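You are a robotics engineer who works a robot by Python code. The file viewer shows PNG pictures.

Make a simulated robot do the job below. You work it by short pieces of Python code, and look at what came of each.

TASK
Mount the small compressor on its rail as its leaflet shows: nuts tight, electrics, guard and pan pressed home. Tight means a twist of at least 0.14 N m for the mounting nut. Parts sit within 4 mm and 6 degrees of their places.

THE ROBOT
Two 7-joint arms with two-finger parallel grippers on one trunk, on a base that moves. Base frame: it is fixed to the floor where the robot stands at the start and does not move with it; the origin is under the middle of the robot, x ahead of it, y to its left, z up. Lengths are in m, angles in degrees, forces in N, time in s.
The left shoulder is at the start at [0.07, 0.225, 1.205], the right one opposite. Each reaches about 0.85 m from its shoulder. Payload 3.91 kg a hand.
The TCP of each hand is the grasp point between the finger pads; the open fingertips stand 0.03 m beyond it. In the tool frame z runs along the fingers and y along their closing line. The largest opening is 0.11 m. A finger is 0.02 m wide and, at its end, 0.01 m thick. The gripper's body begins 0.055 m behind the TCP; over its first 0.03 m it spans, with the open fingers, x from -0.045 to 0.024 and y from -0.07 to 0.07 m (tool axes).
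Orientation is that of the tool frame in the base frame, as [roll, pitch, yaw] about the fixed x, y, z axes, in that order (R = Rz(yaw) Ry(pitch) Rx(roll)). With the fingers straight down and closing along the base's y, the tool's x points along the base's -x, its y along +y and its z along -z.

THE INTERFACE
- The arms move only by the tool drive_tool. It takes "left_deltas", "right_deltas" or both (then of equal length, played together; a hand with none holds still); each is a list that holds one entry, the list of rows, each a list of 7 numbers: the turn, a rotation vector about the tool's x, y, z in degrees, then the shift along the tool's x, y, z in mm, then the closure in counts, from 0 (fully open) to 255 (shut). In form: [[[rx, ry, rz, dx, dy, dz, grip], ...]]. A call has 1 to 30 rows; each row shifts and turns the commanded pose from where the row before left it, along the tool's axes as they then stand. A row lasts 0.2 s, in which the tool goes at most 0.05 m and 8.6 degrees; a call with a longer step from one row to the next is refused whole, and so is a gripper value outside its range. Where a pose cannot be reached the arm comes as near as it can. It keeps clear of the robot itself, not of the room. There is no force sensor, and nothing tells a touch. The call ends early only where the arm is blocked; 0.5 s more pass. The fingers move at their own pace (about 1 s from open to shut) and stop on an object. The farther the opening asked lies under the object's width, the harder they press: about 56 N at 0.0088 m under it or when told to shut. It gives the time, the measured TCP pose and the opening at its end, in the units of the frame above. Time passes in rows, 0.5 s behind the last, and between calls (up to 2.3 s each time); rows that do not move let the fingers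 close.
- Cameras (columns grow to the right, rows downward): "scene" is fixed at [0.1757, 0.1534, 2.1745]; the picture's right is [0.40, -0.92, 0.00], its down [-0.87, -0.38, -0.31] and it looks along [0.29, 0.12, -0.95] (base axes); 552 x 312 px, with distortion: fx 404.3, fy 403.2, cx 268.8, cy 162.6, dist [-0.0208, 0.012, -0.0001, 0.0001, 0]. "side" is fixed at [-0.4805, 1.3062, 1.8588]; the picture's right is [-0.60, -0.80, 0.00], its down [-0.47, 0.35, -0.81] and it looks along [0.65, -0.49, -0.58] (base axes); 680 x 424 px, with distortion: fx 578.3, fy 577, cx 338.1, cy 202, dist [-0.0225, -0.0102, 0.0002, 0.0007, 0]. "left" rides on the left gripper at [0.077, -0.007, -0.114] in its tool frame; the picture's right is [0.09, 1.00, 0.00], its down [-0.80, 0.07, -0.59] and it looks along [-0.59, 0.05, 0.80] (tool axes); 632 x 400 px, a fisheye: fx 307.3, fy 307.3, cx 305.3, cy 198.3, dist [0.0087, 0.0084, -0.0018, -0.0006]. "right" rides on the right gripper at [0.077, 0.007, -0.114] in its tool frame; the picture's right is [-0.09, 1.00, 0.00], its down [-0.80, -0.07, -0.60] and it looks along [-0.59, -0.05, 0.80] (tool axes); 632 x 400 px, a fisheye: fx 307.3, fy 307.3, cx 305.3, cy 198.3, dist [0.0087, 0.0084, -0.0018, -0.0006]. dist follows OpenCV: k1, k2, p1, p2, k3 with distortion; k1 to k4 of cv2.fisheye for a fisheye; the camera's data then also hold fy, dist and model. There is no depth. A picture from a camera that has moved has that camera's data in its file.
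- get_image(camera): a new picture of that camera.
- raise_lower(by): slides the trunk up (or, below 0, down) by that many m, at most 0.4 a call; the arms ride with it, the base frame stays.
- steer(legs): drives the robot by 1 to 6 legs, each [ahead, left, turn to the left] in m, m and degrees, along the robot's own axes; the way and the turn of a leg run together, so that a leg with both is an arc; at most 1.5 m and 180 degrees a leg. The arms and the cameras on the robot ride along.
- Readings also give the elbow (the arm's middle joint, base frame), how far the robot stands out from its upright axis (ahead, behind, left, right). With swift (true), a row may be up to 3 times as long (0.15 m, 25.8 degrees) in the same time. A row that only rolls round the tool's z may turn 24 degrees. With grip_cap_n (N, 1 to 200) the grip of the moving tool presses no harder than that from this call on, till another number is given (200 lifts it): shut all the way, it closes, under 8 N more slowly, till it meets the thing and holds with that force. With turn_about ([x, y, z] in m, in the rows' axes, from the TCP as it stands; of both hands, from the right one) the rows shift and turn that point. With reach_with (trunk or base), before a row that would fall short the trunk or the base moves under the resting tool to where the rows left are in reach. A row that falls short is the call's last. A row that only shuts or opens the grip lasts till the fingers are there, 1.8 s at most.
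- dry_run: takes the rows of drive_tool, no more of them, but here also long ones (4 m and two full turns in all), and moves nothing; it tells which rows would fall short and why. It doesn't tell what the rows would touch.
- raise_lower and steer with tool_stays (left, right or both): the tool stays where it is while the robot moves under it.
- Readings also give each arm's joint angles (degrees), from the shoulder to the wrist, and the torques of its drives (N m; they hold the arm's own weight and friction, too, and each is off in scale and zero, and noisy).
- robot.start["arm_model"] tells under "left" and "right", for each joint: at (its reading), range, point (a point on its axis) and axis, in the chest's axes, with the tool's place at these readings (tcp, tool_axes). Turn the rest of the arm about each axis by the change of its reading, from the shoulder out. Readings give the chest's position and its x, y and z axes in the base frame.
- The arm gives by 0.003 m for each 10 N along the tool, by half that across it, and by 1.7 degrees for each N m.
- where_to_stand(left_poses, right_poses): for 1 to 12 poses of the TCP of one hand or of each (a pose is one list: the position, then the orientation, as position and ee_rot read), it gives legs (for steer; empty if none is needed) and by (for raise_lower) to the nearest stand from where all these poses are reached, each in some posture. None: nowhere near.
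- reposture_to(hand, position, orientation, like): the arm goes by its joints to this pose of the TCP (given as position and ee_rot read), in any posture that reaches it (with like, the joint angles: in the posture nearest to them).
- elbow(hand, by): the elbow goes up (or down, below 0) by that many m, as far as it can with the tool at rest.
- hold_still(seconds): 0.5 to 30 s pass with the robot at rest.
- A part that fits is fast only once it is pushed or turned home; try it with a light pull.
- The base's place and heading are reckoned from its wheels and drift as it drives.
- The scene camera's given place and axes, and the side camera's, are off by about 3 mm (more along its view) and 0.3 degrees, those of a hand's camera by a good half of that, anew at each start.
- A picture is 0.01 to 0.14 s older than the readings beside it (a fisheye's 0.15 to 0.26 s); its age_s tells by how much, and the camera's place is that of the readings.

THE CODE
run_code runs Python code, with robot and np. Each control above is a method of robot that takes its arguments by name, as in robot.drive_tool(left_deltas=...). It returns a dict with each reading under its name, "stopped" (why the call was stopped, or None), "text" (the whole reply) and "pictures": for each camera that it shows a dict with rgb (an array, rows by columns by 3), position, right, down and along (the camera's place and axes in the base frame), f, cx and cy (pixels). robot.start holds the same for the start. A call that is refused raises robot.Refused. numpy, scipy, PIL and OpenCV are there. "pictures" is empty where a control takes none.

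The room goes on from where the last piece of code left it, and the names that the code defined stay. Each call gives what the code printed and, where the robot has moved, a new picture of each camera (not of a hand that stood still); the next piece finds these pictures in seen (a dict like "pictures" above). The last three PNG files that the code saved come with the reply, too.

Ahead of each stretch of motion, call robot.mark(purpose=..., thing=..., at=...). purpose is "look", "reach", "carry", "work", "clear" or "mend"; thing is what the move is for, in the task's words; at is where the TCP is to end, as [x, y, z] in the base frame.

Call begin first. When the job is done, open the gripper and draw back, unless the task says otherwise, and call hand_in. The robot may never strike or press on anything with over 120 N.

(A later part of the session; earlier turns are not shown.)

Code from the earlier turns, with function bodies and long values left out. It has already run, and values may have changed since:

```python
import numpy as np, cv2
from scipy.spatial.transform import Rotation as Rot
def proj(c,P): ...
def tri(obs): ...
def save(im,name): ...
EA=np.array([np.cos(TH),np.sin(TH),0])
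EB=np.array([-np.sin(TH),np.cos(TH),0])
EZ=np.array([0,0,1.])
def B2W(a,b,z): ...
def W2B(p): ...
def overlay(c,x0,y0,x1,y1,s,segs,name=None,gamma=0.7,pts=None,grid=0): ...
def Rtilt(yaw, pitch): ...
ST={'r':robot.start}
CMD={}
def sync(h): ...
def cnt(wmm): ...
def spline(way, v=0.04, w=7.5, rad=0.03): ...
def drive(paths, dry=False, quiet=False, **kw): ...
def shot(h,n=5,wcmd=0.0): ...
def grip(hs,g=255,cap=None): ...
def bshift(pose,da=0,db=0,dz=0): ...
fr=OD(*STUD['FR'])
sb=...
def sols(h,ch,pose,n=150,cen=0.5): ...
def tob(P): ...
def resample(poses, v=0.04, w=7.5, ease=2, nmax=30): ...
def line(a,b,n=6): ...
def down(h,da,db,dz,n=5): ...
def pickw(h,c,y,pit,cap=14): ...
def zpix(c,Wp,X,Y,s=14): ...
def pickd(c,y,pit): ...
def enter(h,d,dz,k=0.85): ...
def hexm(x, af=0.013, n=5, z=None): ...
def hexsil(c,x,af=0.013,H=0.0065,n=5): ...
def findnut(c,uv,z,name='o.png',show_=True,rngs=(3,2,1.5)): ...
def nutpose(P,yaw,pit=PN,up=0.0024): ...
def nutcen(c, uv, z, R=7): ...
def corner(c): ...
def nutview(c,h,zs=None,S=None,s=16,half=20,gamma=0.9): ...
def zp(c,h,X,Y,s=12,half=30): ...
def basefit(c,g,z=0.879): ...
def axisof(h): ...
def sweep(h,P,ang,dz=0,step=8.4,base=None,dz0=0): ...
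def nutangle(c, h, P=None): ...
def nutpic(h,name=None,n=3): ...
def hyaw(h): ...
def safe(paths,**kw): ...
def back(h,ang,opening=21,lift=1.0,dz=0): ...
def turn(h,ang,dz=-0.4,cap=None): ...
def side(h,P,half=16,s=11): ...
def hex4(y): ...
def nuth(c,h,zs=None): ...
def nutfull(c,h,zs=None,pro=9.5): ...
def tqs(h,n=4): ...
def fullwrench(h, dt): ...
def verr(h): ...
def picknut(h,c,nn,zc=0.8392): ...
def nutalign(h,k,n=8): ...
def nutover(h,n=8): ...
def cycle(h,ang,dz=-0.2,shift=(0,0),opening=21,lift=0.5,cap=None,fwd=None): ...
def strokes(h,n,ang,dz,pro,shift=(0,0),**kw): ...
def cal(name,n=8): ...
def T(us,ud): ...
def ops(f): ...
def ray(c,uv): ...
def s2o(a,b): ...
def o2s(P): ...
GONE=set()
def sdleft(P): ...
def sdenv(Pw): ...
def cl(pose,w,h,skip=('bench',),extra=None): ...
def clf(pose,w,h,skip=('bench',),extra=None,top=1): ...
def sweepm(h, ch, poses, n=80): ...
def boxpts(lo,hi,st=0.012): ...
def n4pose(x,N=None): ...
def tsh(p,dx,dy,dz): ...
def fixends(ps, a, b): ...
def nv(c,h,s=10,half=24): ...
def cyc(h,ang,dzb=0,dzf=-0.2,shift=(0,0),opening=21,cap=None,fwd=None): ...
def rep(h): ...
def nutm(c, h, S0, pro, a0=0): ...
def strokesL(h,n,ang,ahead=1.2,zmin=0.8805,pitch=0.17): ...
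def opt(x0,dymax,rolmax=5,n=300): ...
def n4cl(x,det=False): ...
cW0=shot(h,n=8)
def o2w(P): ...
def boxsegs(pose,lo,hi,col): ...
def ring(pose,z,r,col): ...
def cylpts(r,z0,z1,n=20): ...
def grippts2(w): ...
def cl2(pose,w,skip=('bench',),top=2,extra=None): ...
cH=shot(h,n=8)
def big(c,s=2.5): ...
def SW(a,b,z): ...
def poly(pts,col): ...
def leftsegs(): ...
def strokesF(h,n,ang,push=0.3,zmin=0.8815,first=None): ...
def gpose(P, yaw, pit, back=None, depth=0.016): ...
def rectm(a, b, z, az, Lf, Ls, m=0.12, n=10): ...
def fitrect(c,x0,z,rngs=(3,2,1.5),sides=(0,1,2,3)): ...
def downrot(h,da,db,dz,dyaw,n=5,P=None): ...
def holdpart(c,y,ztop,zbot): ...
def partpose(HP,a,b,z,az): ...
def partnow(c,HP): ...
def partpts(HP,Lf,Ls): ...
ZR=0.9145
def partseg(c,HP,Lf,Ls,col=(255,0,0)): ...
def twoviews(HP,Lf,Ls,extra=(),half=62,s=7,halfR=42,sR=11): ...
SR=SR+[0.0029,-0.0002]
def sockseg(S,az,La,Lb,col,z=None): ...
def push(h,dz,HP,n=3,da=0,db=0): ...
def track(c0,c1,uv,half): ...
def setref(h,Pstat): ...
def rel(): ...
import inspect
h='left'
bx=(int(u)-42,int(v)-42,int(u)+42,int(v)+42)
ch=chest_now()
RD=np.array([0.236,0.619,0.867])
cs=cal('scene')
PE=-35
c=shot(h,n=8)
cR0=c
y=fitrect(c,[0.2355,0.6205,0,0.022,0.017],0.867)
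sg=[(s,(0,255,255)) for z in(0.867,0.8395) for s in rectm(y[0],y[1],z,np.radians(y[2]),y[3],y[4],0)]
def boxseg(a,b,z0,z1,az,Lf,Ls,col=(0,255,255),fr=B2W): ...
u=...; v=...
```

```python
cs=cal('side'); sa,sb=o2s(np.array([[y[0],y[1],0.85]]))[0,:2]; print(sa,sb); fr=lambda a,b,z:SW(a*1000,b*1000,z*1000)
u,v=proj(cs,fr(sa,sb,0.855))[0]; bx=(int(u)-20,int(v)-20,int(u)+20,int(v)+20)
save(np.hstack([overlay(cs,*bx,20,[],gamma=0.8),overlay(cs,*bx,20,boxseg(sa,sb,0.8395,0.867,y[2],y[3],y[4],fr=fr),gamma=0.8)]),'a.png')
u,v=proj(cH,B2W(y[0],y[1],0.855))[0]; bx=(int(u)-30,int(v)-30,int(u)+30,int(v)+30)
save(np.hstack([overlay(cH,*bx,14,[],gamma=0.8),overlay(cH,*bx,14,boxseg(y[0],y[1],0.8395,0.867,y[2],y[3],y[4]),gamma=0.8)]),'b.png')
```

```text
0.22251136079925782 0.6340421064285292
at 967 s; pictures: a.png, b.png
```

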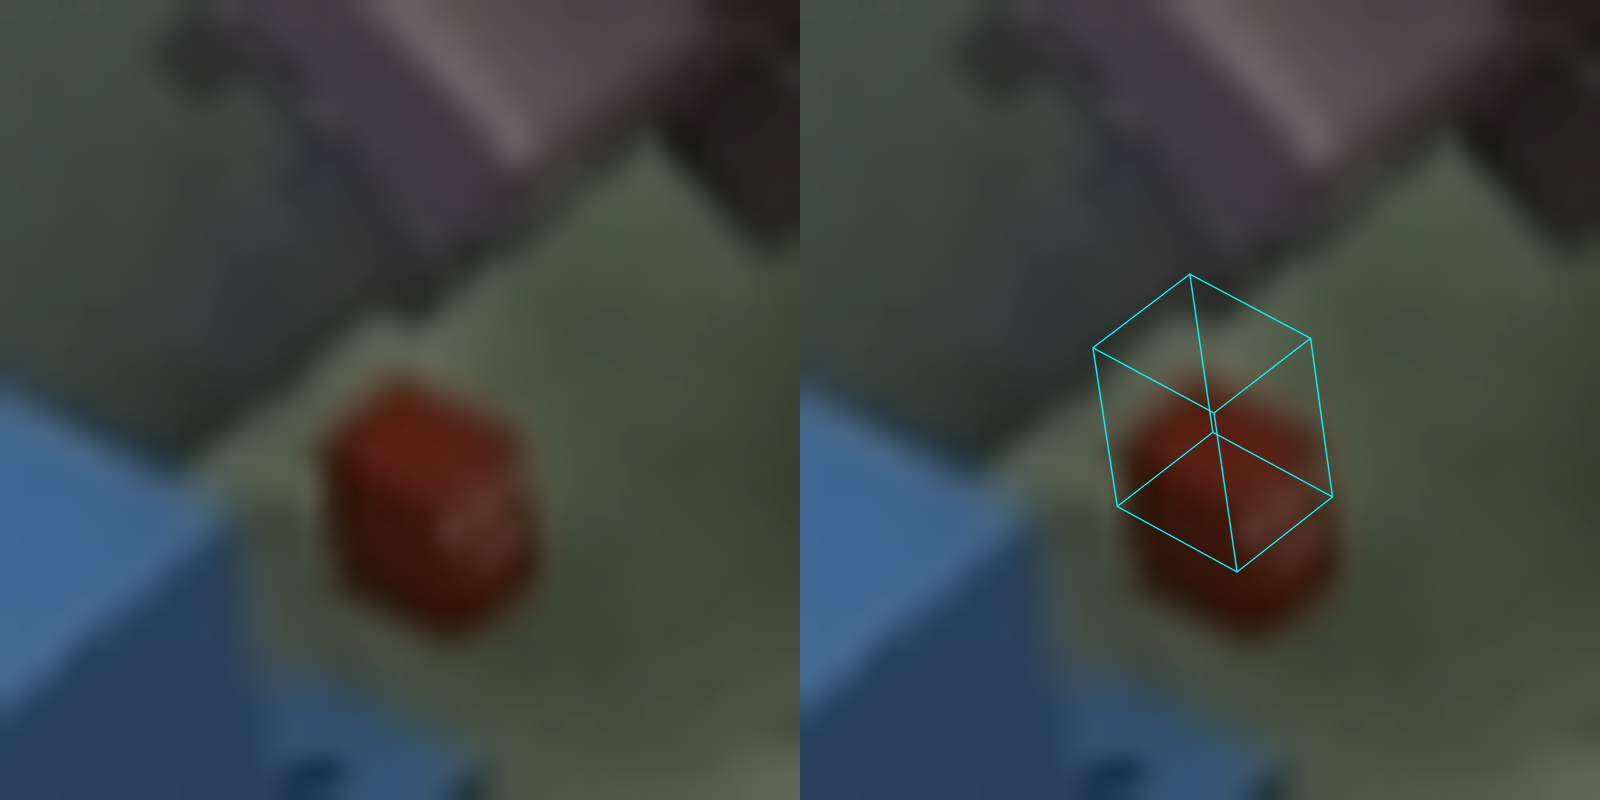

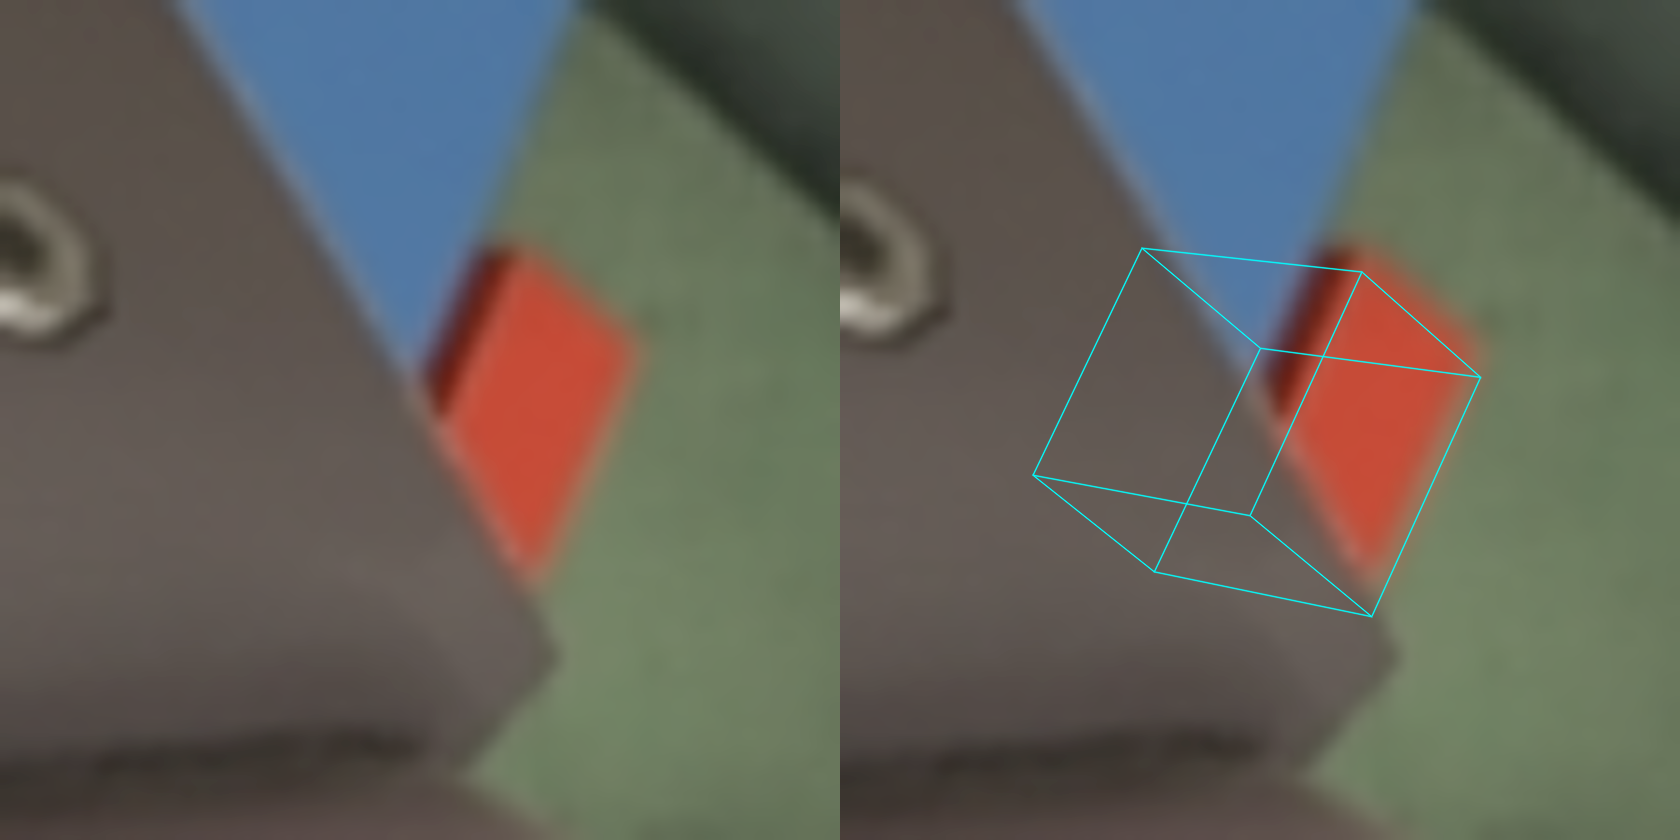

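```python
tg=gpose([y[0],y[1],0.867],180+y[2],PE,back=0.002,depth=0.015); p,R=c['tool']
def relto(h,c,tg,k=1.0):
    p,R=c['tool']; return (CMD[h][0]+(tg[0]-p)*k,tg[1]@R.T@CMD[h][1])
T1=relto(h,c,tg); T1=(T1[0]+EA*0.001,T1[1]); print((W2B(T1[0])-W2B(CMD[h][0]))*1000, cl2(tg,0.028,skip=('bench','red0'),top=3))
mid=(T1[0]+EZ*0.018,T1[1]); ps=resample(line(CMD[h],mid,6)+line(mid,T1,6)[1:],v=0.011,ease=1)
robot.mark(purpose='reach',thing='red overload',at=tg[0].round(4).tolist())
safe({h:(ps,cnt(28))})
c=shot(h,n=8); y2=fitrect(c,y,0.867); p,R=c['tool']; tg2=gpose([y2[0],y2[1],0.867],180+y2[2],PE,back=0.002,depth=0.015); print('off',(W2B(tg2[0])-W2B(p))*1000,np.degrees(Rot.from_matrix(tg2[1]@R.T).as_rotvec()))
u,v=proj(c,B2W(*RD))[0]
save(overlay(c,int(u)-50,int(v)-50,int(u)+50,int(v)+50,9,[(s,(0,255,255)) for s in rectm(y2[0],y2[1],RD[2],np.radians(y2[2]),y2[3],y2[4],0)],gamma=0.8),'a.png')
```

```text
[ -3.1371892    3.02088367 -33.87332665] [(9.0, 'tabs', 'tip'), (24.3, 'bluebox', 'body'), (28.0, 'wall', 'tip')]
dry: every row is in reach
left abz [226.9 620.1 881.8] err [ 5.1 -1.9 -1.6] [-0.05 -0.    0.14] w 27.3 q [59, 54, -99, 63, -16, -6, -84] tq [13.5, 5.03, 7.07, -0.07, 1.21, -0.13, -0.05]
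  fit rms px 0.28 used [1, 10, 5, 1]
rect [234.49 566.5 ] az -1.64 size 21.27 x 127.79
off [ -3.4463106  -53.65277489   0.23706357] [-0.02062783 -0.1810782  -0.20885324]
at 968 s; pictures: scene, left, side, a.png
```

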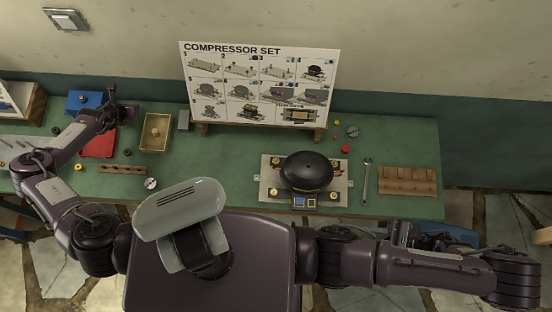

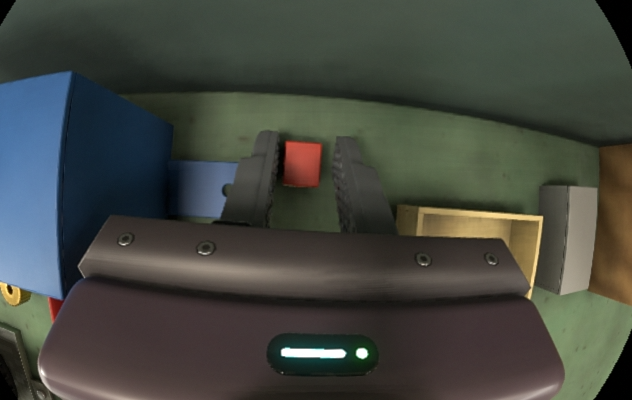

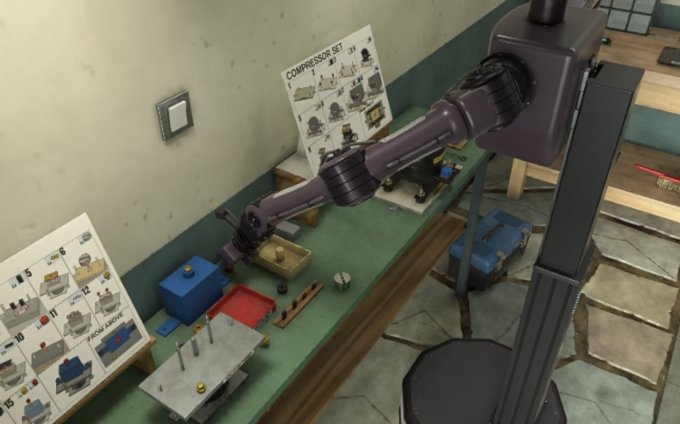

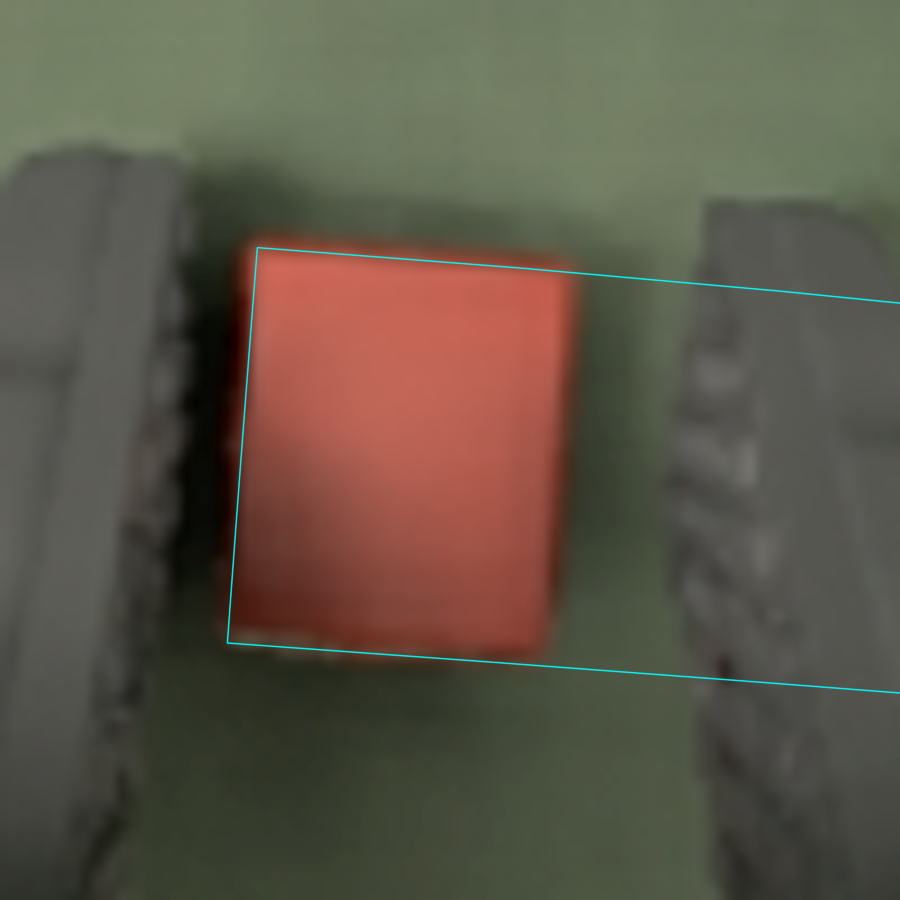

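```python
def chroma(c,w=(1,-1,0)):
    d=dict(c); g=np.clip((c['rgb'].astype(float)@np.array(w,float))*1.5+80,0,255); d['rgb']=np.repeat(g[:,:,None],3,2).astype(c['rgb'].dtype); return d
y1=fitrect(chroma(cR0),y,0.867); y2=fitrect(chroma(c),y,0.867); p,R=c['tool']
tg2=gpose([y2[0],y2[1],0.867],180+(y1[2]+y2[2])/2,PE,back=0.002,depth=0.015); off=(W2B(tg2[0])-W2B(p))*1000; print('off',off,np.degrees(Rot.from_matrix(tg2[1]@R.T).as_rotvec()))
assert np.abs(off).max()<5
sync(h)
safe({h:([bshift(CMD[h],off[0]*k,off[1]*k,0) for k in(0.5,1)],cnt(28))})
c=shot(h,n=8); y3=fitrect(chroma(c),y2,0.867); p,R=c['tool']; print('off',(W2B(gpose([y3[0],y3[1],0.867],180+y3[2],PE,back=0.002,depth=0.015)[0])-W2B(p))*1000)
```

```text
fit rms px 0.17 used [10, 10, 10, 10]
rect [235.46 620.48] az -1.35 size 21.71 x 17.61
  fit rms px 0.23 used [10, 10, 10, 10]
rect [236.37 621.93] az -1.67 size 21.51 x 17.45
off [-1.57166749  1.74936207  0.23706357] [-0.02043024 -0.18110051 -0.08382629]
dry: every row is in reach
left abz [224.5 622.2 883.2] err [-0.8  0.3  1.4] [0. 0. 0.] w 27.3 q [59, 55, -99, 63, -16, -6, -84] tq [13.14, 5.56, 7.17, 0.15, 1.17, -0.11, -0.06]
  fit rms px 0.21 used [10, 10, 10, 10]
rect [235.22 622.66] az -1.00 size 21.76 x 17.66
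off [-0.11970966  1.02814746 -0.26542188]
at 969 s; pictures: scene, side
```

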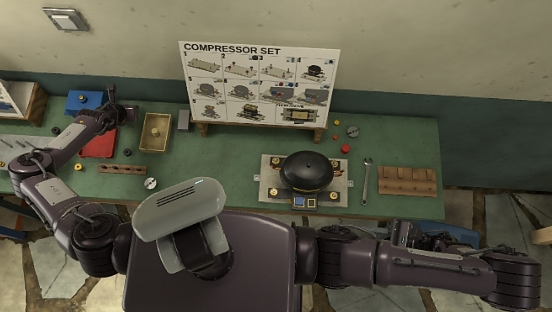

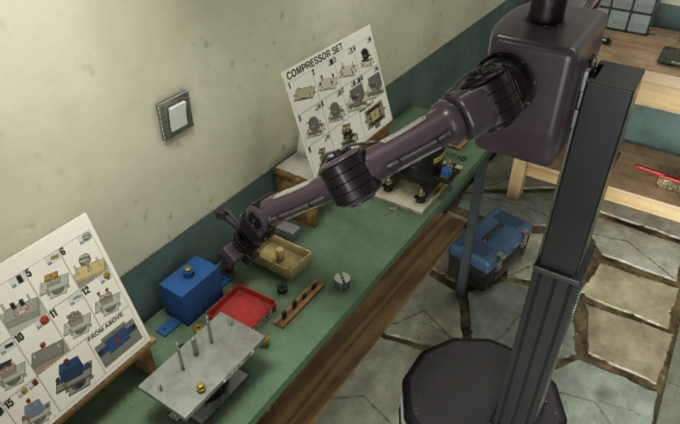

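```python
grip([h],255,cap=200)
c=shot(h,n=8); cG=c; y4=fitrect(chroma(c),[y3[0],y3[1]-0.001,y3[2],y3[3],y3[4]],0.867); p,R=c['tool']
print('hand yaw',(np.degrees(np.arctan2(R[:,1]@EB,R[:,1]@EA))-90)%360,'part centre in tool',R.T@(B2W(y4[0],y4[1],0.867)-p)*1000)
u,v=proj(c,B2W(*RD))[0]
save(overlay(c,int(u)-50,int(v)-50,int(u)+50,int(v)+50,9,[(s,(0,255,255)) for s in rectm(y4[0],y4[1],RD[2],np.radians(y4[2]),y4[3],y4[4],0)],gamma=0.8),'a.png')
```

```text
left abz [224.6 622.3 882.9] err [-0.7  0.5  1.1] [0. 0. 0.] w 16.8 q [59, 54, -99, 63, -16, -6, -84] tq [14.16, 5.61, 7.14, 0.06, 1.14, -0.17, -0.03]
  fit rms px 0.18 used [10, 10, 10, 10]
rect [235.95 621.65] az -0.93 size 21.70 x 16.97
hand yaw 178.55290596367462 part centre in tool [ 0.79377897  0.08120844 19.16704133]
at 970 s; pictures: scene, left, side, a.png
```

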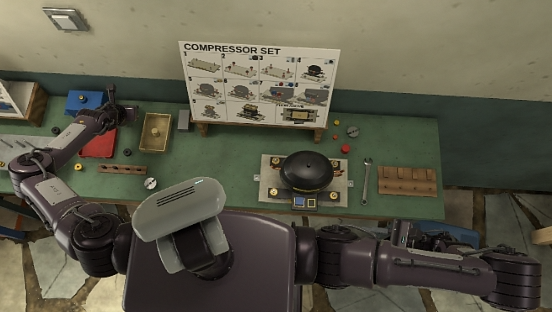

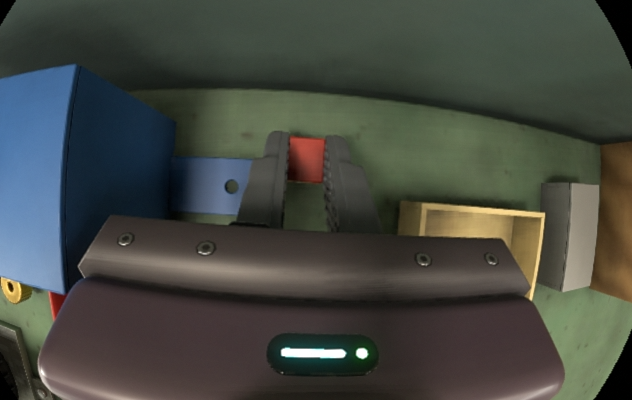

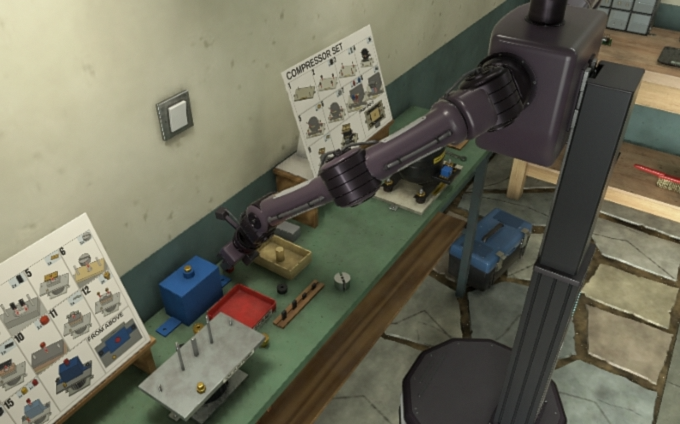

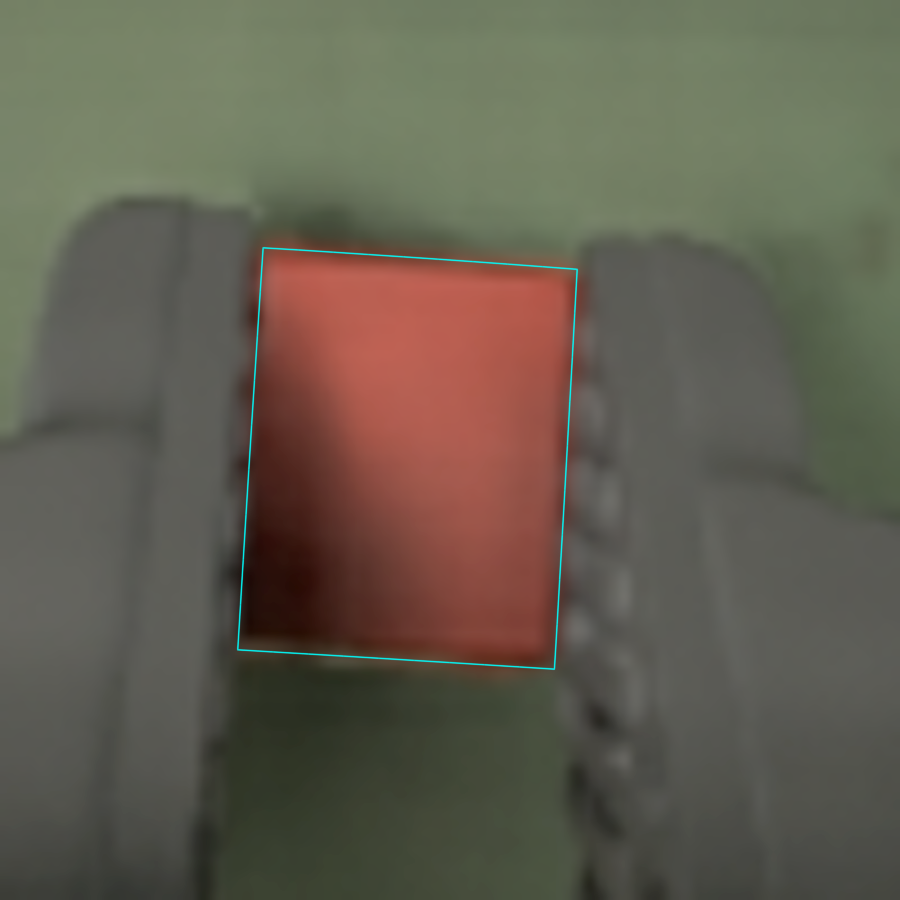

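```python
y4[2]=-1.45; HR=holdpart(cG,y4,0.867,0.8395); GONE.add('red'); LR=(0.0216,0.0177)
tgt=partpose(HR,SR[0]-0.0005,SR[1]-0.0008,ZR+0.009,-0.6)
W0=CMD[h]; way=[W0,bshift(W0,-4,0,30),(B2W(0.06,0.55,0.99),Rtilt(179,-35)),(B2W(-0.135,0.14,1.02),Rtilt(179,-35)),bshift(tgt,-12,4,42),bshift(tgt,0,0,18),tgt]
ps=spline(way,v=0.04,rad=0.025); print(len(ps)); X=partpts(HR,*LR)
for p in ps[:3]+ps[-9:]: print((W2B(p[0]+p[1]@HR['o'])*1000).round(),cl2(p,0.018,top=2,extra=X))
print(drive({h:(ps,255)},dry=True,quiet=True)['text'])
```

```text
24
[234. 621. 854.] [(17.3, 'tabs', 'load'), (24.1, 'bluebox', 'body')]
[214. 613. 878.] [(36.6, 'pan0', 'tip'), (41.7, 'tabs', 'load')]
[181. 598. 894.] [(34.2, 'pan0', 'load'), (60.3, 'tray', 'load')]
[-90. 210. 972.] [(112.8, 'tubes', 'tip'), (129.0, 'studs', 'load')]
[-107.  175.  975.] [(104.2, 'tubes', 'tip'), (111.3, 'studs', 'load')]
[-120.  138.  976.] [(99.1, 'shell', 'tip'), (101.9, 'studs', 'load')]
[-119.  100.  974.] [(74.6, 'shell', 'tip'), (86.4, 'shelf', 'load')]
[-115.   61.  972.] [(53.0, 'shell', 'tip'), (61.2, 'shelf', 'load')]
[-111.   22.  969.] [(38.5, 'shell', 'load'), (53.4, 'shelf', 'load')]
[-106.  -14.  964.] [(31.0, 'shell', 'load'), (48.1, 'shelf', 'load')]
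[-96. -28. 938.] [(18.0, 'shell', 'tip'), (22.8, 'shelf', 'load')]
[-94. -28. 923.] [(8.0, 'shelf', 'load'), (14.6, 'shell', 'tip')]
dry: left hand would fall short: row 16, 17, 18 (row 16: the arm would meet the robot's body; short by 0.009 m and 0.0 degrees; no clear posture reaches the last pose from here; it does with the base -0.071 m ahead and -0.071 to the left; it does with the tool turned by [-5.0, -13.0, -6.0] degrees about the base axes; with reach_with the robot looks for a place from which the rows are in reach)
left hand would fall short: row 16, 17, 18 (row 16: the arm would meet the robot's body; short by 0.009 m and 0.0 degrees; no clear posture reaches the last pose from here; it does with the base -0.071 m ahead and -0.071 to the left; it does with the tool turned by [-5.0, -13.0, -6.0] degrees about the base axes; with reach_with the robot looks for a place from which the rows are in reach)
at 970 s; pictures: scene, side
```

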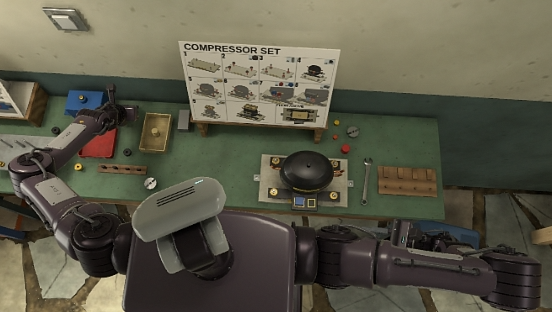

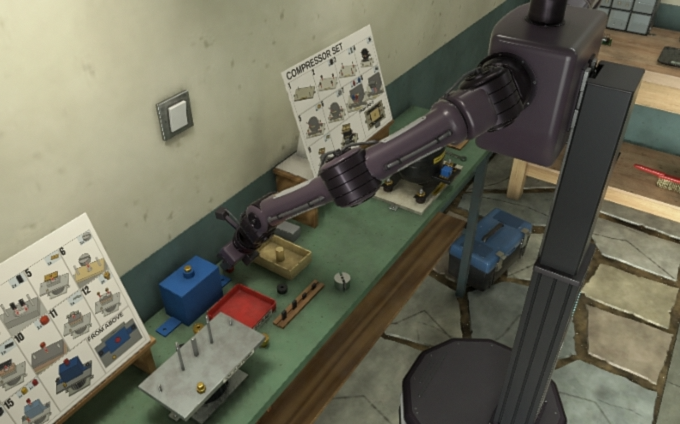

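```python
way=[W0,bshift(W0,-4,0,30),(B2W(0.07,0.55,0.985),Rtilt(179,-35)),(B2W(-0.085,0.14,1.0),Rtilt(179,-35)),bshift(tgt,-6,3,34),bshift(tgt,0,0,16),tgt]
ps=spline(way,v=0.04,rad=0.02); print(len(ps))
for p in ps[-9:]: print((W2B(p[0]+p[1]@HR['o'])*1000).round(),cl2(p,0.018,top=2,extra=X))
r=drive({h:(ps,255)},dry=True,quiet=True)
r=drive({h:(ps+[bshift(tgt,0,0,-14),bshift(tgt,0,0,-26)],255)},dry=True,quiet=True)
```

```text
23
[-42. 222. 954.] [(99.9, 'tubes', 'finger'), (125.0, 'plate', 'load')]
[-56. 186. 956.] [(72.4, 'tubes', 'tip'), (97.3, 'studs', 'load')]
[-69. 150. 957.] [(59.0, 'tubes', 'tip'), (74.4, 'shell', 'tip')]
[-78. 112. 957.] [(47.7, 'shell', 'tip'), (62.1, 'tubes', 'tip')]
[-84.  73. 957.] [(27.2, 'shell', 'tip'), (55.9, 'shelf', 'load')]
[-90.  35. 957.] [(18.5, 'shell', 'tip'), (41.9, 'shelf', 'load')]
[-97.  -3. 957.] [(21.0, 'shell', 'load'), (42.0, 'shelf', 'load')]
[-96. -27. 942.] [(18.4, 'shell', 'tip'), (26.4, 'shelf', 'load')]
[-94. -28. 924.] [(8.0, 'shelf', 'load'), (14.6, 'shell', 'tip')]
dry: left hand would fall short: row 22 (row 22: the arm would meet the robot's body; short by 0.029 m and 0.0 degrees; no clear posture reaches the last pose from here; it does with the base -0.071 m ahead and -0.071 to the left; it does with the tool turned by [-5.0, -13.0, -6.0] degrees about the base axes; with reach_with the robot looks for a place from which the rows are in reach)
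dry: left hand would fall short: row 22 (row 22: the arm would meet the robot's body; short by 0.029 m and 0.0 degrees; no clear posture reaches the last pose from here; it does with the base -0.071 m ahead and -0.071 to the left; it does with the tool turned by [-12.0, -4.0, -9.0] degrees about the base axes; with reach_with the robot looks for a place from which the rows are in reach)
at 970 s; pictures: scene, side
```

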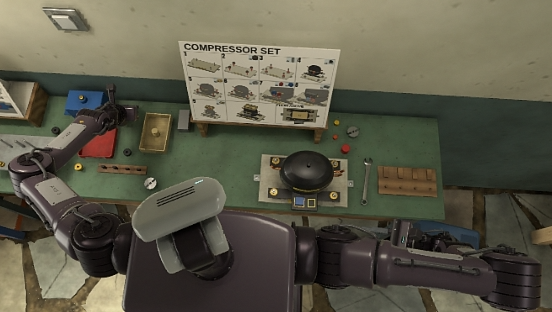

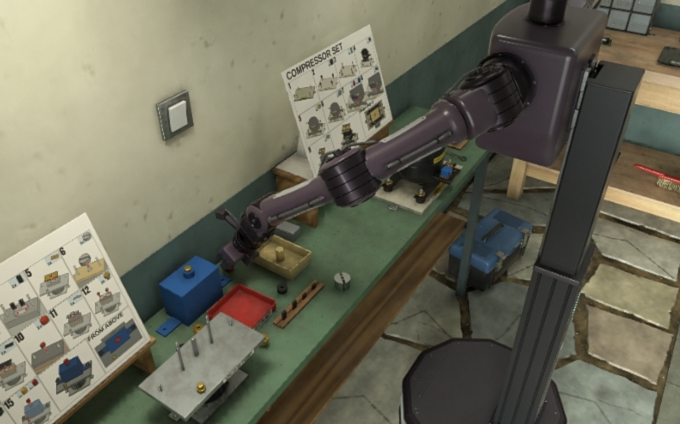

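```python
G0=np.r_[s2o(0.1885,0.435)]; P0=np.r_[s2o(0.135,0.5285)]; print(G0,P0)
ims=[]
for cc in (cG,cR0):
    u,v=proj(cc,B2W(G0[0],G0[1],0.856))[0]; bx=(int(u)-150,int(v)-70,int(u)+50,int(v)+70)
    ims.append(overlay(cc,*bx,4,boxseg(G0[0],G0[1],0.8395,0.872,-1.3,0.074,0.037)+boxseg(P0[0],P0[1],0.8395,0.872,-1.3,0.14,0.093,col=(255,0,0)),gamma=0.7))
save(np.hstack(ims),'a.png')
u,v=proj(cW0,B2W(G0[0],G0[1],0.856))[0]; print(u,v); bx=(int(u)-110,int(v)-70,int(u)+70,int(v)+70)
save(np.hstack([overlay(cW0,*bx,5,[],gamma=0.7),overlay(cW0,*bx,5,boxseg(G0[0],G0[1],0.8395,0.872,-1.3,0.074,0.037)+boxseg(P0[0],P0[1],0.8395,0.872,-1.3,0.14,0.093,col=(255,0,0)),gamma=0.7)]),'b.png')
```

```text
[0.19702113 0.42233935] [0.14559947 0.51699828]
135.10146968890712 78.69117780109104
at 970 s; pictures: a.png, b.png
```

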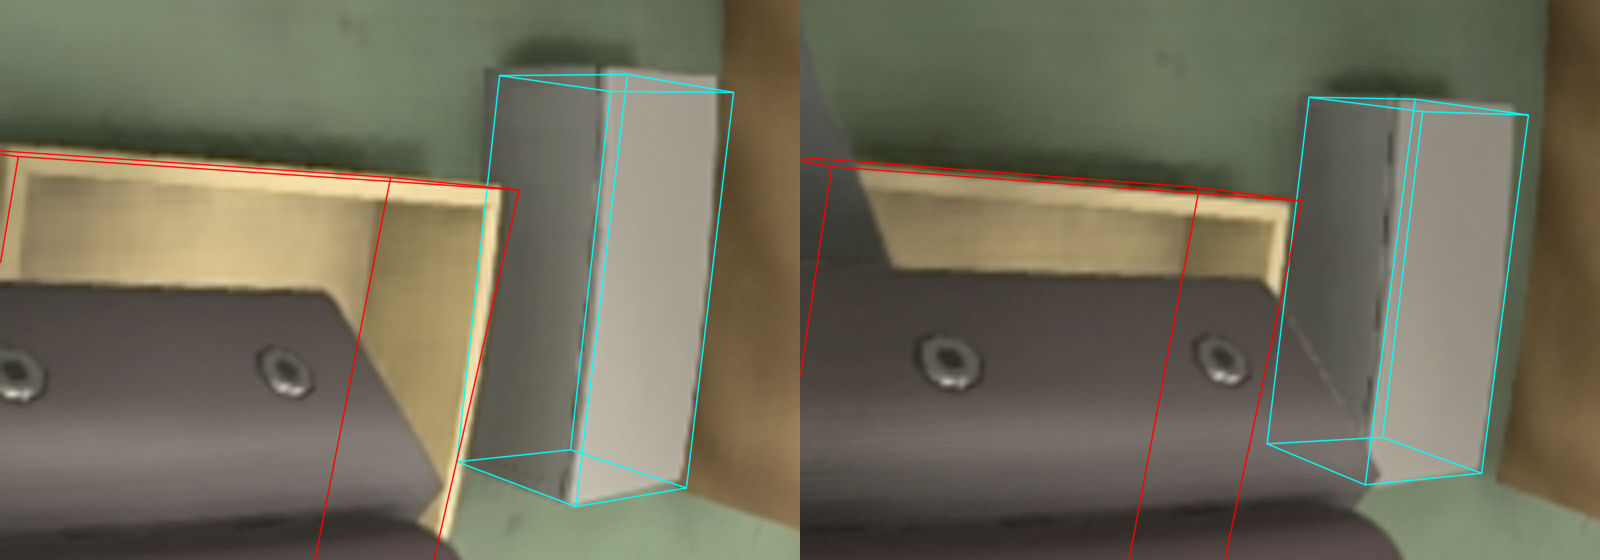

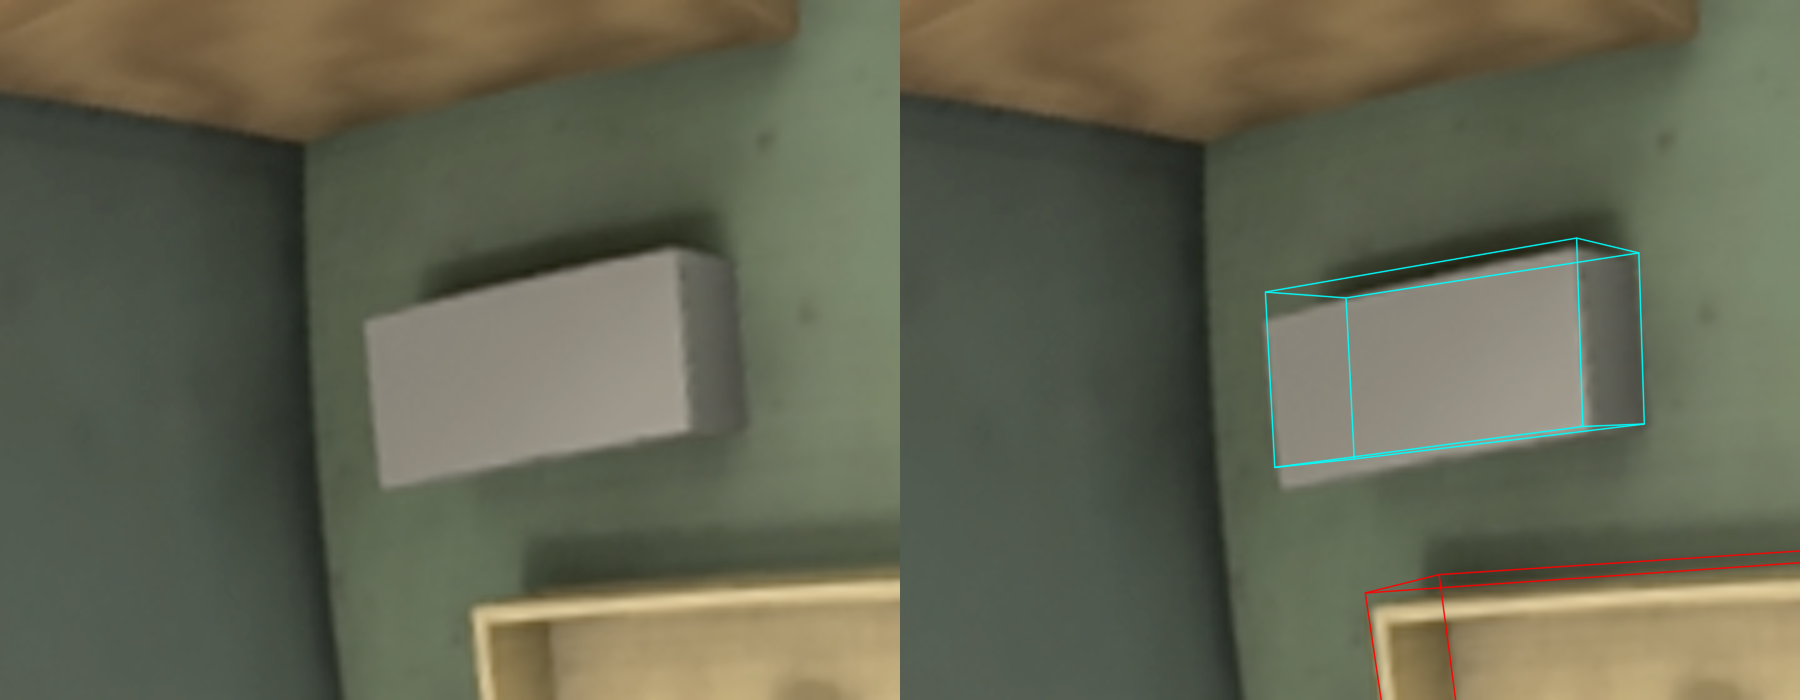

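```python
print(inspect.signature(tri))
uW,vW=proj(cW0,B2W(G0[0],G0[1],0.856))[0]; oW=np.array([int(uW)-110,int(vW)-70]); uG,vG=proj(cG,B2W(G0[0],G0[1],0.856))[0]; oG=np.array([int(uG)-150,int(vG)-70])
pW=[(383,488),(365,322),(675,247),(690,430)]; pG=[(602,67),(716,76),(684,480),(570,503)]
def tri2(c1,p1,c2,p2):
    A=np.zeros((3,3)); b=np.zeros(3); rr=[]
    for cc,pp in((c1,p1),(c2,p2)):
        d=ray(cc,*pp); d=np.array(d[1] if len(d)==2 else d,float).ravel(); d/=np.linalg.norm(d); M=np.eye(3)-np.outer(d,d); A+=M; b+=M@np.array(cc['position']); rr.append((M,np.array(cc['position'])))
    x=np.linalg.solve(A,b); return x,np.linalg.norm(rr[0][0]@(x-rr[0][1]))*2
Cg=[]
for a_,b_ in zip(pW,pG):
    x,e=tri2(cW0,oW+(np.array(a_)+0.5)/5-0.5,cG,oG+(np.array(b_)+0.5)/4-0.5); Cg.append(W2B(x)); print((W2B(x)*1000).round(1),round(e*1000,1))
Cg=np.array(Cg); print(Cg.mean(0))
yg=fitrect(cW0,[Cg[:,0].mean(),Cg[:,1].mean(),2.5,0.073,0.035],Cg[:,2].mean())
```

```text
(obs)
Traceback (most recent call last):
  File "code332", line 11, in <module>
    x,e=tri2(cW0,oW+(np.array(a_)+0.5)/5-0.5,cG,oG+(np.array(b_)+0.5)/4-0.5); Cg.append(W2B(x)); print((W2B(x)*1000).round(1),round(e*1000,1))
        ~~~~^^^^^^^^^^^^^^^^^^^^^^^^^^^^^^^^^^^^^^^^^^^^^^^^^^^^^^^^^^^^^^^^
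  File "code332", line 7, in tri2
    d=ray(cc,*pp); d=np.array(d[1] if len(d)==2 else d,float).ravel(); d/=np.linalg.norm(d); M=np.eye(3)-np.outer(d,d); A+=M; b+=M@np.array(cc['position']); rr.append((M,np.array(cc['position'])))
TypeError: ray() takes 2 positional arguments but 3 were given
at 970 s; pictures: none, as the robot has not moved
```

```python
Cg=[]
for a_,b_ in zip(pW,pG):
    x=tri([(cW0,oW+(np.array(a_)+0.5)/5-0.5),(cG,oG+(np.array(b_)+0.5)/4-0.5)]); print(x if isinstance(x,tuple) else ''); x=x[0] if isinstance(x,tuple) else x; Cg.append(W2B(x)); print((W2B(x)*1000).round(1))
Cg=np.array(Cg); print(Cg.mean(0))
yg=fitrect(cW0,[Cg[:,0].mean(),Cg[:,1].mean(),2.5,0.073,0.035],Cg[:,2].mean())
```

```text
(array([0.64422029, 0.6958742 , 0.8692471 ]), [[-0.3, -0.1], [-0.4, 0.4]])
[235.  444.5 869.2]
(array([0.65682839, 0.66263117, 0.87092757]), [[-0.6, -0.1], [-0.6, 0.7]])
[235.6 408.9 870.9]
(array([0.58734485, 0.63451226, 0.87162359]), [[-0.6, -0.3], [-0.6, 0.6]])
[160.7 406.1 871.6]
(array([0.57458948, 0.66831213, 0.87048595]), [[-0.6, -0.3], [-0.7, 0.7]])
[160.2 442.2 870.5]
[0.19788029 0.42544339 0.87057105]
  fit rms px 0.16 used [10, 10, 10, 10]
rect [197.31 425.71] az 1.72 size 74.79 x 36.33
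at 970 s; pictures: none, as the robot has not moved
```

```python
GD=np.array([0.1975,0.4256,0.8706]); GP=np.array([-0.0938,-0.006,0.9405])
for pit in (-15,-20,-25,-30,-35,-42):
    g=gpose(GD,91.7,pit,back=0.002,depth=0.018); pl=gpose(GP,179.4,pit,back=0.002,depth=0.018)
    print(pit,'pick',cl2(g,0.086,skip=('bench','guard0'),top=3),'place',cl2(pl,0.082,top=3))
def shifted(p,da,db,dz=0): return (p[0]-EA*da-EB*db-EZ*dz,p[1])
red_pl=bshift(tgt,0,0,-14)
for da,db in ((-0.04,-0.08),(0,-0.10),(-0.06,-0.06),(-0.06,-0.12)):
    ch2=(ch[0]+EA*da+EB*db,ch[1]); out=[]
    for nm,p in (('red',red_pl),('gpick',gpose(GD,91.7,-25,back=0.002,depth=0.018)),('gplace',gpose(GP,179.4,-25,back=0.002,depth=0.018))):
        Q,m,el=sols(h,ch2,p,120); out.append((nm,m[:1].round(),Q[:1].round().astype(int).tolist()))
    print(da,db,out)
```

```text
-15 pick [(-17.0, 'leaflet', 'cam'), (5.8, 'stand', 'cam'), (15.6, 'wall', 'carr')] place [(7.5, 'shelf', 'tip'), (18.2, 'shell', 'tip'), (56.4, 'studs', 'tip')]
-20 pick [(-2.6, 'leaflet', 'cam'), (14.2, 'stand', 'cam'), (16.0, 'wall', 'carr')] place [(7.5, 'shelf', 'tip'), (18.5, 'shell', 'tip'), (57.3, 'straps', 'tip')]
-25 pick [(12.2, 'leaflet', 'cam'), (16.4, 'wall', 'carr'), (23.2, 'stand', 'cam')] place [(7.5, 'shelf', 'tip'), (19.0, 'shell', 'tip'), (57.6, 'straps', 'tip')]
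-30 pick [(16.8, 'wall', 'carr'), (26.9, 'pan0', 'finger'), (27.4, 'leaflet', 'cam')] place [(7.5, 'shelf', 'tip'), (19.7, 'shell', 'tip'), (57.6, 'straps', 'tip')]
-35 pick [(17.1, 'wall', 'carr'), (23.5, 'pan0', 'finger'), (39.7, 'stand', 'tip')] place [(7.5, 'shelf', 'tip'), (20.4, 'shell', 'tip'), (57.6, 'straps', 'tip')]
-42 pick [(17.6, 'wall', 'carr'), (18.1, 'pan0', 'finger'), (41.2, 'stand', 'tip')] place [(7.5, 'shelf', 'tip'), (21.7, 'shell', 'tip'), (57.6, 'straps', 'tip')]
-0.04 -0.08 [('red', array([23.]), [[35, 3, -97, 95, 0, -92, -84]]), ('gpick', array([-5.]), [[64, 19, -146, 11, -2, 65, -119]]), ('gplace', array([23.]), [[24, 7, -81, 99, -3, -92, -96]])]
0 -0.1 [('red', array([19.]), [[36, 5, -102, 102, -1, -96, -77]]), ('gpick', array([12.]), [[39, 5, 40, 40, -5, -88, 64]]), ('gplace', array([21.]), [[24, 11, -88, 106, 0, -94, -92]])]
-0.06 -0.06 [('red', array([22.]), [[35, -1, -93, 90, -3, -90, -84]]), ('gpick', array([], dtype=float64), []), ('gplace', array([24.]), [[24, 2, -79, 94, -1, -91, -100]])]
-0.06 -0.12 [('red', array([25.]), [[36, 10, -95, 101, 2, -90, -87]]), ('gpick', array([], dtype=float64), []), ('gplace', array([25.]), [[22, 13, -77, 104, -1, -90, -102]])]
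at 970 s; pictures: none, as the robot has not moved
```

```python
x0,y0,h0=ST['r']['robot x, y, heading']; print(x0,y0,h0,W2B(np.array([x0,y0,0])),np.degrees(np.arctan2(EA[1],EA[0])),{k:v for k,v in ST['r'].items() if 'out' in k or 'stand' in k})
O=np.array([x0,y0,0.])
def chmove(da,db,dh,dz=0):
    Rz=Rot.from_euler('z',dh,degrees=True).as_matrix(); return (O+Rz@(ch[0]-O)+EA*da+EB*db+EZ*dz,Rz@ch[1])
def emu(p,da,db,dh,dz=0):
    Rz=Rot.from_euler('z',dh,degrees=True).as_matrix(); return (O+Rz.T@(p[0]-EA*da-EB*db-EZ*dz-O),Rz.T@p[1])
PK=np.array([0.1456,0.5185,0.880]); PP=np.array([0.0006,-0.009,1.0125+0.041])
poses={'red':red_pl,'gpick':gpose(GD,91.7,-30,back=0.002,depth=0.018),'gplace':gpose(GP,179.4,-30,back=0.002,depth=0.018),'ppick':gpose(PK,180,-15,back=0.002,depth=0.018),'pplace':gpose(PP,90,-15,back=0.002,depth=0.018)}
for da,db,dh,dz in ((0,0,0,0),(0,-0.05,0,0),(0,0,-12,0),(0,-0.04,-10,0),(-0.03,-0.03,-15,0),(0,-0.07,0,-0.04),(-0.02,-0.06,-8,-0.03)):
    out=[]
    for nm,p in poses.items():
        Q,m,el=sols(h,chmove(da,db,dh,dz),p,100); out.append('%s %s %s'%(nm,m[:1].round(),Q[:1].round().astype(int).tolist()))
    print(da,db,dh,dz); print('    '+'\n    '.join(out))
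```

```text
0.1502 0.2542 19.9 [-0.37964852  0.19691945  0.        ] 19.86 {"left joints allow a turn about the tool's z of": [110.0, -360.0], 'stands out': [0.631, 0.265, 0.525, 0.604]}
0 0 0 0
    red [10.] [[33, -13, -101, 81, 2, -94, -82]]
    gpick [10.] [[-45, 55, 22, 87, -74, 5, 154]]
    gplace [0.] [[-62, 14, -83, 95, 83, 2, -172]]
    ppick [38.] [[-22, 104, -71, 106, 19, -3, -86]]
    pplace [] []
0 -0.05 0 0
    red [19.] [[33, -4, -98, 92, -10, -96, -72]]
    gpick [11.] [[-43, 62, 17, 76, -73, 13, 150]]
    gplace [0.] [[-61, 23, -84, 101, 84, 0, -169]]
    ppick [44.] [[-2, 103, -87, 98, 14, 5, -88]]
    pplace [] []
0 0 -12 0
    red [17.] [[33, -5, -94, 87, -2, -98, -74]]
    gpick [16.] [[136, 80, 126, 94, 20, 31, -156]]
    gplace [] []
    ppick [43.] [[-22, 99, -91, 101, 38, -4, -80]]
    pplace [] []
0 -0.04 -10 0
    red [16.] [[33, 1, -96, 95, -4, -99, -72]]
    gpick [14.] [[138, 82, 127, 88, 16, 37, -158]]
    gplace [] []
    ppick [45.] [[-7, 100, -101, 95, 33, 2, -79]]
    pplace [] []
-0.03 -0.03 -15 0
    red [17.] [[33, 4, -89, 94, -9, -98, -70]]
    gpick [20.] [[139, 83, 123, 86, 23, 37, -152]]
    gplace [] []
    ppick [45.] [[-13, 99, -99, 95, 37, 0, -74]]
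    pplace [] []
0 -0.07 0 -0.04
    red [14.] [[35, 0, -98, 101, -2, -101, -81]]
    gpick [14.] [[-49, 110, -38, 90, 10, 42, -158]]
    gplace [] []
    ppick [38.] [[2, 109, -90, 100, 13, 10, -88]]
    pplace [] []
-0.02 -0.06 -8 -0.03
    red [14.] [[36, 4, -96, 101, 6, -101, -84]]
    gpick [17.] [[-39, 104, -53, 88, 16, 41, -155]]
    gplace [] []
    ppick [41.] [[-16, 106, -89, 97, 30, 6, -77]]
    pplace [] []
at 970 s; pictures: none, as the robot has not moved
```

```python
import types
def names(co):
    s=set(co.co_names)
    for k in co.co_consts:
        if isinstance(k,types.CodeType): s|=names(k)
    return s
for nm in ('GD','GP','PK','PP','O','X','G0','P0','RD','LR','HR','ch','y','y1','y2','y3','y4','x0','y0','h0','poses','fr','sa','sb','Cg','hov','tg','tgt','W0','W1','T1','mid','off','cR0','cG','PE'):
    us=[k for k,f in globals().items() if isinstance(f,types.FunctionType) and nm in names(f.__code__)]
    if us: print(nm,us)
print(GP,PP,[(k,(W2B(p[0])*1000).round()) for k,p in poses.items()])
```

```text
GP ['clf']
O ['B2W', 'W2B', 'RW', 'sdenv0', 'chmove', 'emu']
RD ['railcurves']
ch ['cost', 'chmove']
[-0.0938 -0.006   0.9405] [ 0.0006 -0.009   1.0535] [('red', array([ 274., -225.,  952.])), ('gpick', array([197., 434., 884.])), ('gplace', array([-102.,   -6.,  953.])), ('ppick', array([145., 518., 894.])), ('pplace', array([   1.,   -9., 1067.]))]
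at 970 s; pictures: none, as the robot has not moved
```

```python
OB=np.array([0.1502,0.2542,0.]); O=OB-(-0.37964852*EA+0.19691945*EB); print(O, W2B(ch[0]), W2B(red_pl[0]))
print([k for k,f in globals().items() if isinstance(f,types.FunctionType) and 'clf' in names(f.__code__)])
def chmove(da,db,dh,dz=0):
    Rz=Rot.from_euler('z',dh,degrees=True).as_matrix(); return (OB+Rz@(ch[0]-OB)+EA*da+EB*db+EZ*dz,Rz@ch[1])
def emu(p,da,db,dh,dz=0):
    Rz=Rot.from_euler('z',dh,degrees=True).as_matrix(); return (OB+Rz.T@(p[0]-EA*da-EB*db-EZ*dz-OB),Rz.T@p[1])
poses={'red':red_pl,'gpick':gpose(GD,91.7,-30,back=0.002,depth=0.018),'gplace':gpose(GP,179.4,-30,back=0.002,depth=0.018),'ppick':gpose(PK,180,-15,back=0.002,depth=0.018),'pplace':gpose(PP,90,-15,back=0.002,depth=0.018)}
for da,db,dh,dz in ((0,0,0,0),(0,-0.05,0,0),(0,0,-12,0),(0,-0.04,-10,0),(-0.03,-0.03,-15,0),(0,-0.07,0,-0.04),(-0.02,-0.06,-8,-0.03)):
    out=[]
    for nm,p in poses.items():
        Q,m,el=sols(h,chmove(da,db,dh,dz),p,100); out.append('%s %s %s'%(nm,m[:1].round(),Q[:1].round().astype(int).tolist()))
    print(da,db,dh,dz); print('    '+'\n    '.join(out))
```

```text
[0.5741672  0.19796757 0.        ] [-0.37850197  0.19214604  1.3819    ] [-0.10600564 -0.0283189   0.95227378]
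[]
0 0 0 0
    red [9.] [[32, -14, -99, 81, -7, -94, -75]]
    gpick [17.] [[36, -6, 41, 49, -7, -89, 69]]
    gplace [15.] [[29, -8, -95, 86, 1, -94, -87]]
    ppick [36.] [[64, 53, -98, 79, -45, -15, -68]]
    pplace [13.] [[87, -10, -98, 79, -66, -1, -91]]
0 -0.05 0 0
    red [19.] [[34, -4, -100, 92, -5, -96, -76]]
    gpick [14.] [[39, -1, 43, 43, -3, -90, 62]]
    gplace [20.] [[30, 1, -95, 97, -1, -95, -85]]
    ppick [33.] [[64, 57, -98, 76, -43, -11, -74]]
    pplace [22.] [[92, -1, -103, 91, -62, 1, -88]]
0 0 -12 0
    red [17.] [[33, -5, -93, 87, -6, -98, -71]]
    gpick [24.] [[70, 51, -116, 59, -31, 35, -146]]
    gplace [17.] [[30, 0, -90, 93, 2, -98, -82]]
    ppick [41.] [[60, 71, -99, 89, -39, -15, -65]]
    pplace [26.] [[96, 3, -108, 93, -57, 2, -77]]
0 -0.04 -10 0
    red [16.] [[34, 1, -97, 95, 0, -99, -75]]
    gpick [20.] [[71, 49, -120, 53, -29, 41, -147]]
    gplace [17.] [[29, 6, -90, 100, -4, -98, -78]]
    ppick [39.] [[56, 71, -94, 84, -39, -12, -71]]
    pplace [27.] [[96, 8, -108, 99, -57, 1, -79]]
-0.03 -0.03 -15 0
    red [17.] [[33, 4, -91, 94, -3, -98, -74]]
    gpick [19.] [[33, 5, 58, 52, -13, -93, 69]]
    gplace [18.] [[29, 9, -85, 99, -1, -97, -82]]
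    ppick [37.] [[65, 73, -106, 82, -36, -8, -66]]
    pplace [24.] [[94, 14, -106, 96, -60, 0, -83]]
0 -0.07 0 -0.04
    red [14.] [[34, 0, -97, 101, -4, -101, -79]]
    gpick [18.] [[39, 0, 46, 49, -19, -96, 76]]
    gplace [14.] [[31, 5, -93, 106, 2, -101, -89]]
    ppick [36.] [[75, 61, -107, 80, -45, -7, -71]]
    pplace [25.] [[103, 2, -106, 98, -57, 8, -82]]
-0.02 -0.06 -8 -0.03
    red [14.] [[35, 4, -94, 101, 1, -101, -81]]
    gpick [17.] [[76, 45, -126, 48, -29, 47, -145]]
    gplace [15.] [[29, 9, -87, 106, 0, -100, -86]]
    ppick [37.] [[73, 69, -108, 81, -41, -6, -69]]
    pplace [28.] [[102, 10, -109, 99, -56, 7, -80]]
at 970 s; pictures: none, as the robot has not moved
```

```python
W0=CMD[h]; M1=(B2W(-0.03,0.40,0.99),Rtilt(186,-35))
ps1=spline([W0,bshift(W0,-4,0,30),(B2W(0.12,0.57,0.975),Rtilt(181,-35)),M1],v=0.04,rad=0.03); print(len(ps1),[cl2(p,0.018,top=1,extra=X)[0] for p in ps1])
for dh in (-12,):
    Rz=Rot.from_euler('z',dh,degrees=True).as_matrix(); M1r=(OB+Rz@(M1[0]-OB),Rz@M1[1]); print(W2B(M1r[0]),cl2(M1r,0.018,extra=X))
    ps2=spline([M1r,(B2W(-0.095,0.12,1.0),Rtilt(178,-35)),bshift(tgt,-6,3,34),bshift(tgt,0,0,16),tgt],v=0.04,rad=0.02)
    r=drive({h:(ps1+[emu(p,0,0,dh) for p in ps2+[bshift(tgt,0,0,-14),bshift(tgt,0,0,-26)]],255)},dry=True,quiet=True)
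```

```text
12 [(15.2, 'tabs', 'load'), (37.1, 'pan0', 'tip'), (36.3, 'pan0', 'load'), (41.7, 'pan0', 'load'), (54.9, 'pan0', 'load'), (57.3, 'pan0', 'load'), (63.9, 'pan0', 'load'), (66.5, 'pan0', 'load'), (74.6, 'pan0', 'load'), (93.2, 'pan0', 'load'), (105.8, 'knobs', 'load'), (111.4, 'knobs', 'load')]
[0.00458216 0.32286619 0.99      ] [(93.2, 'stand', 'tip'), (104.8, 'leaflet', 'tip')]
dry: every row is in reach
at 970 s; pictures: scene, side
```

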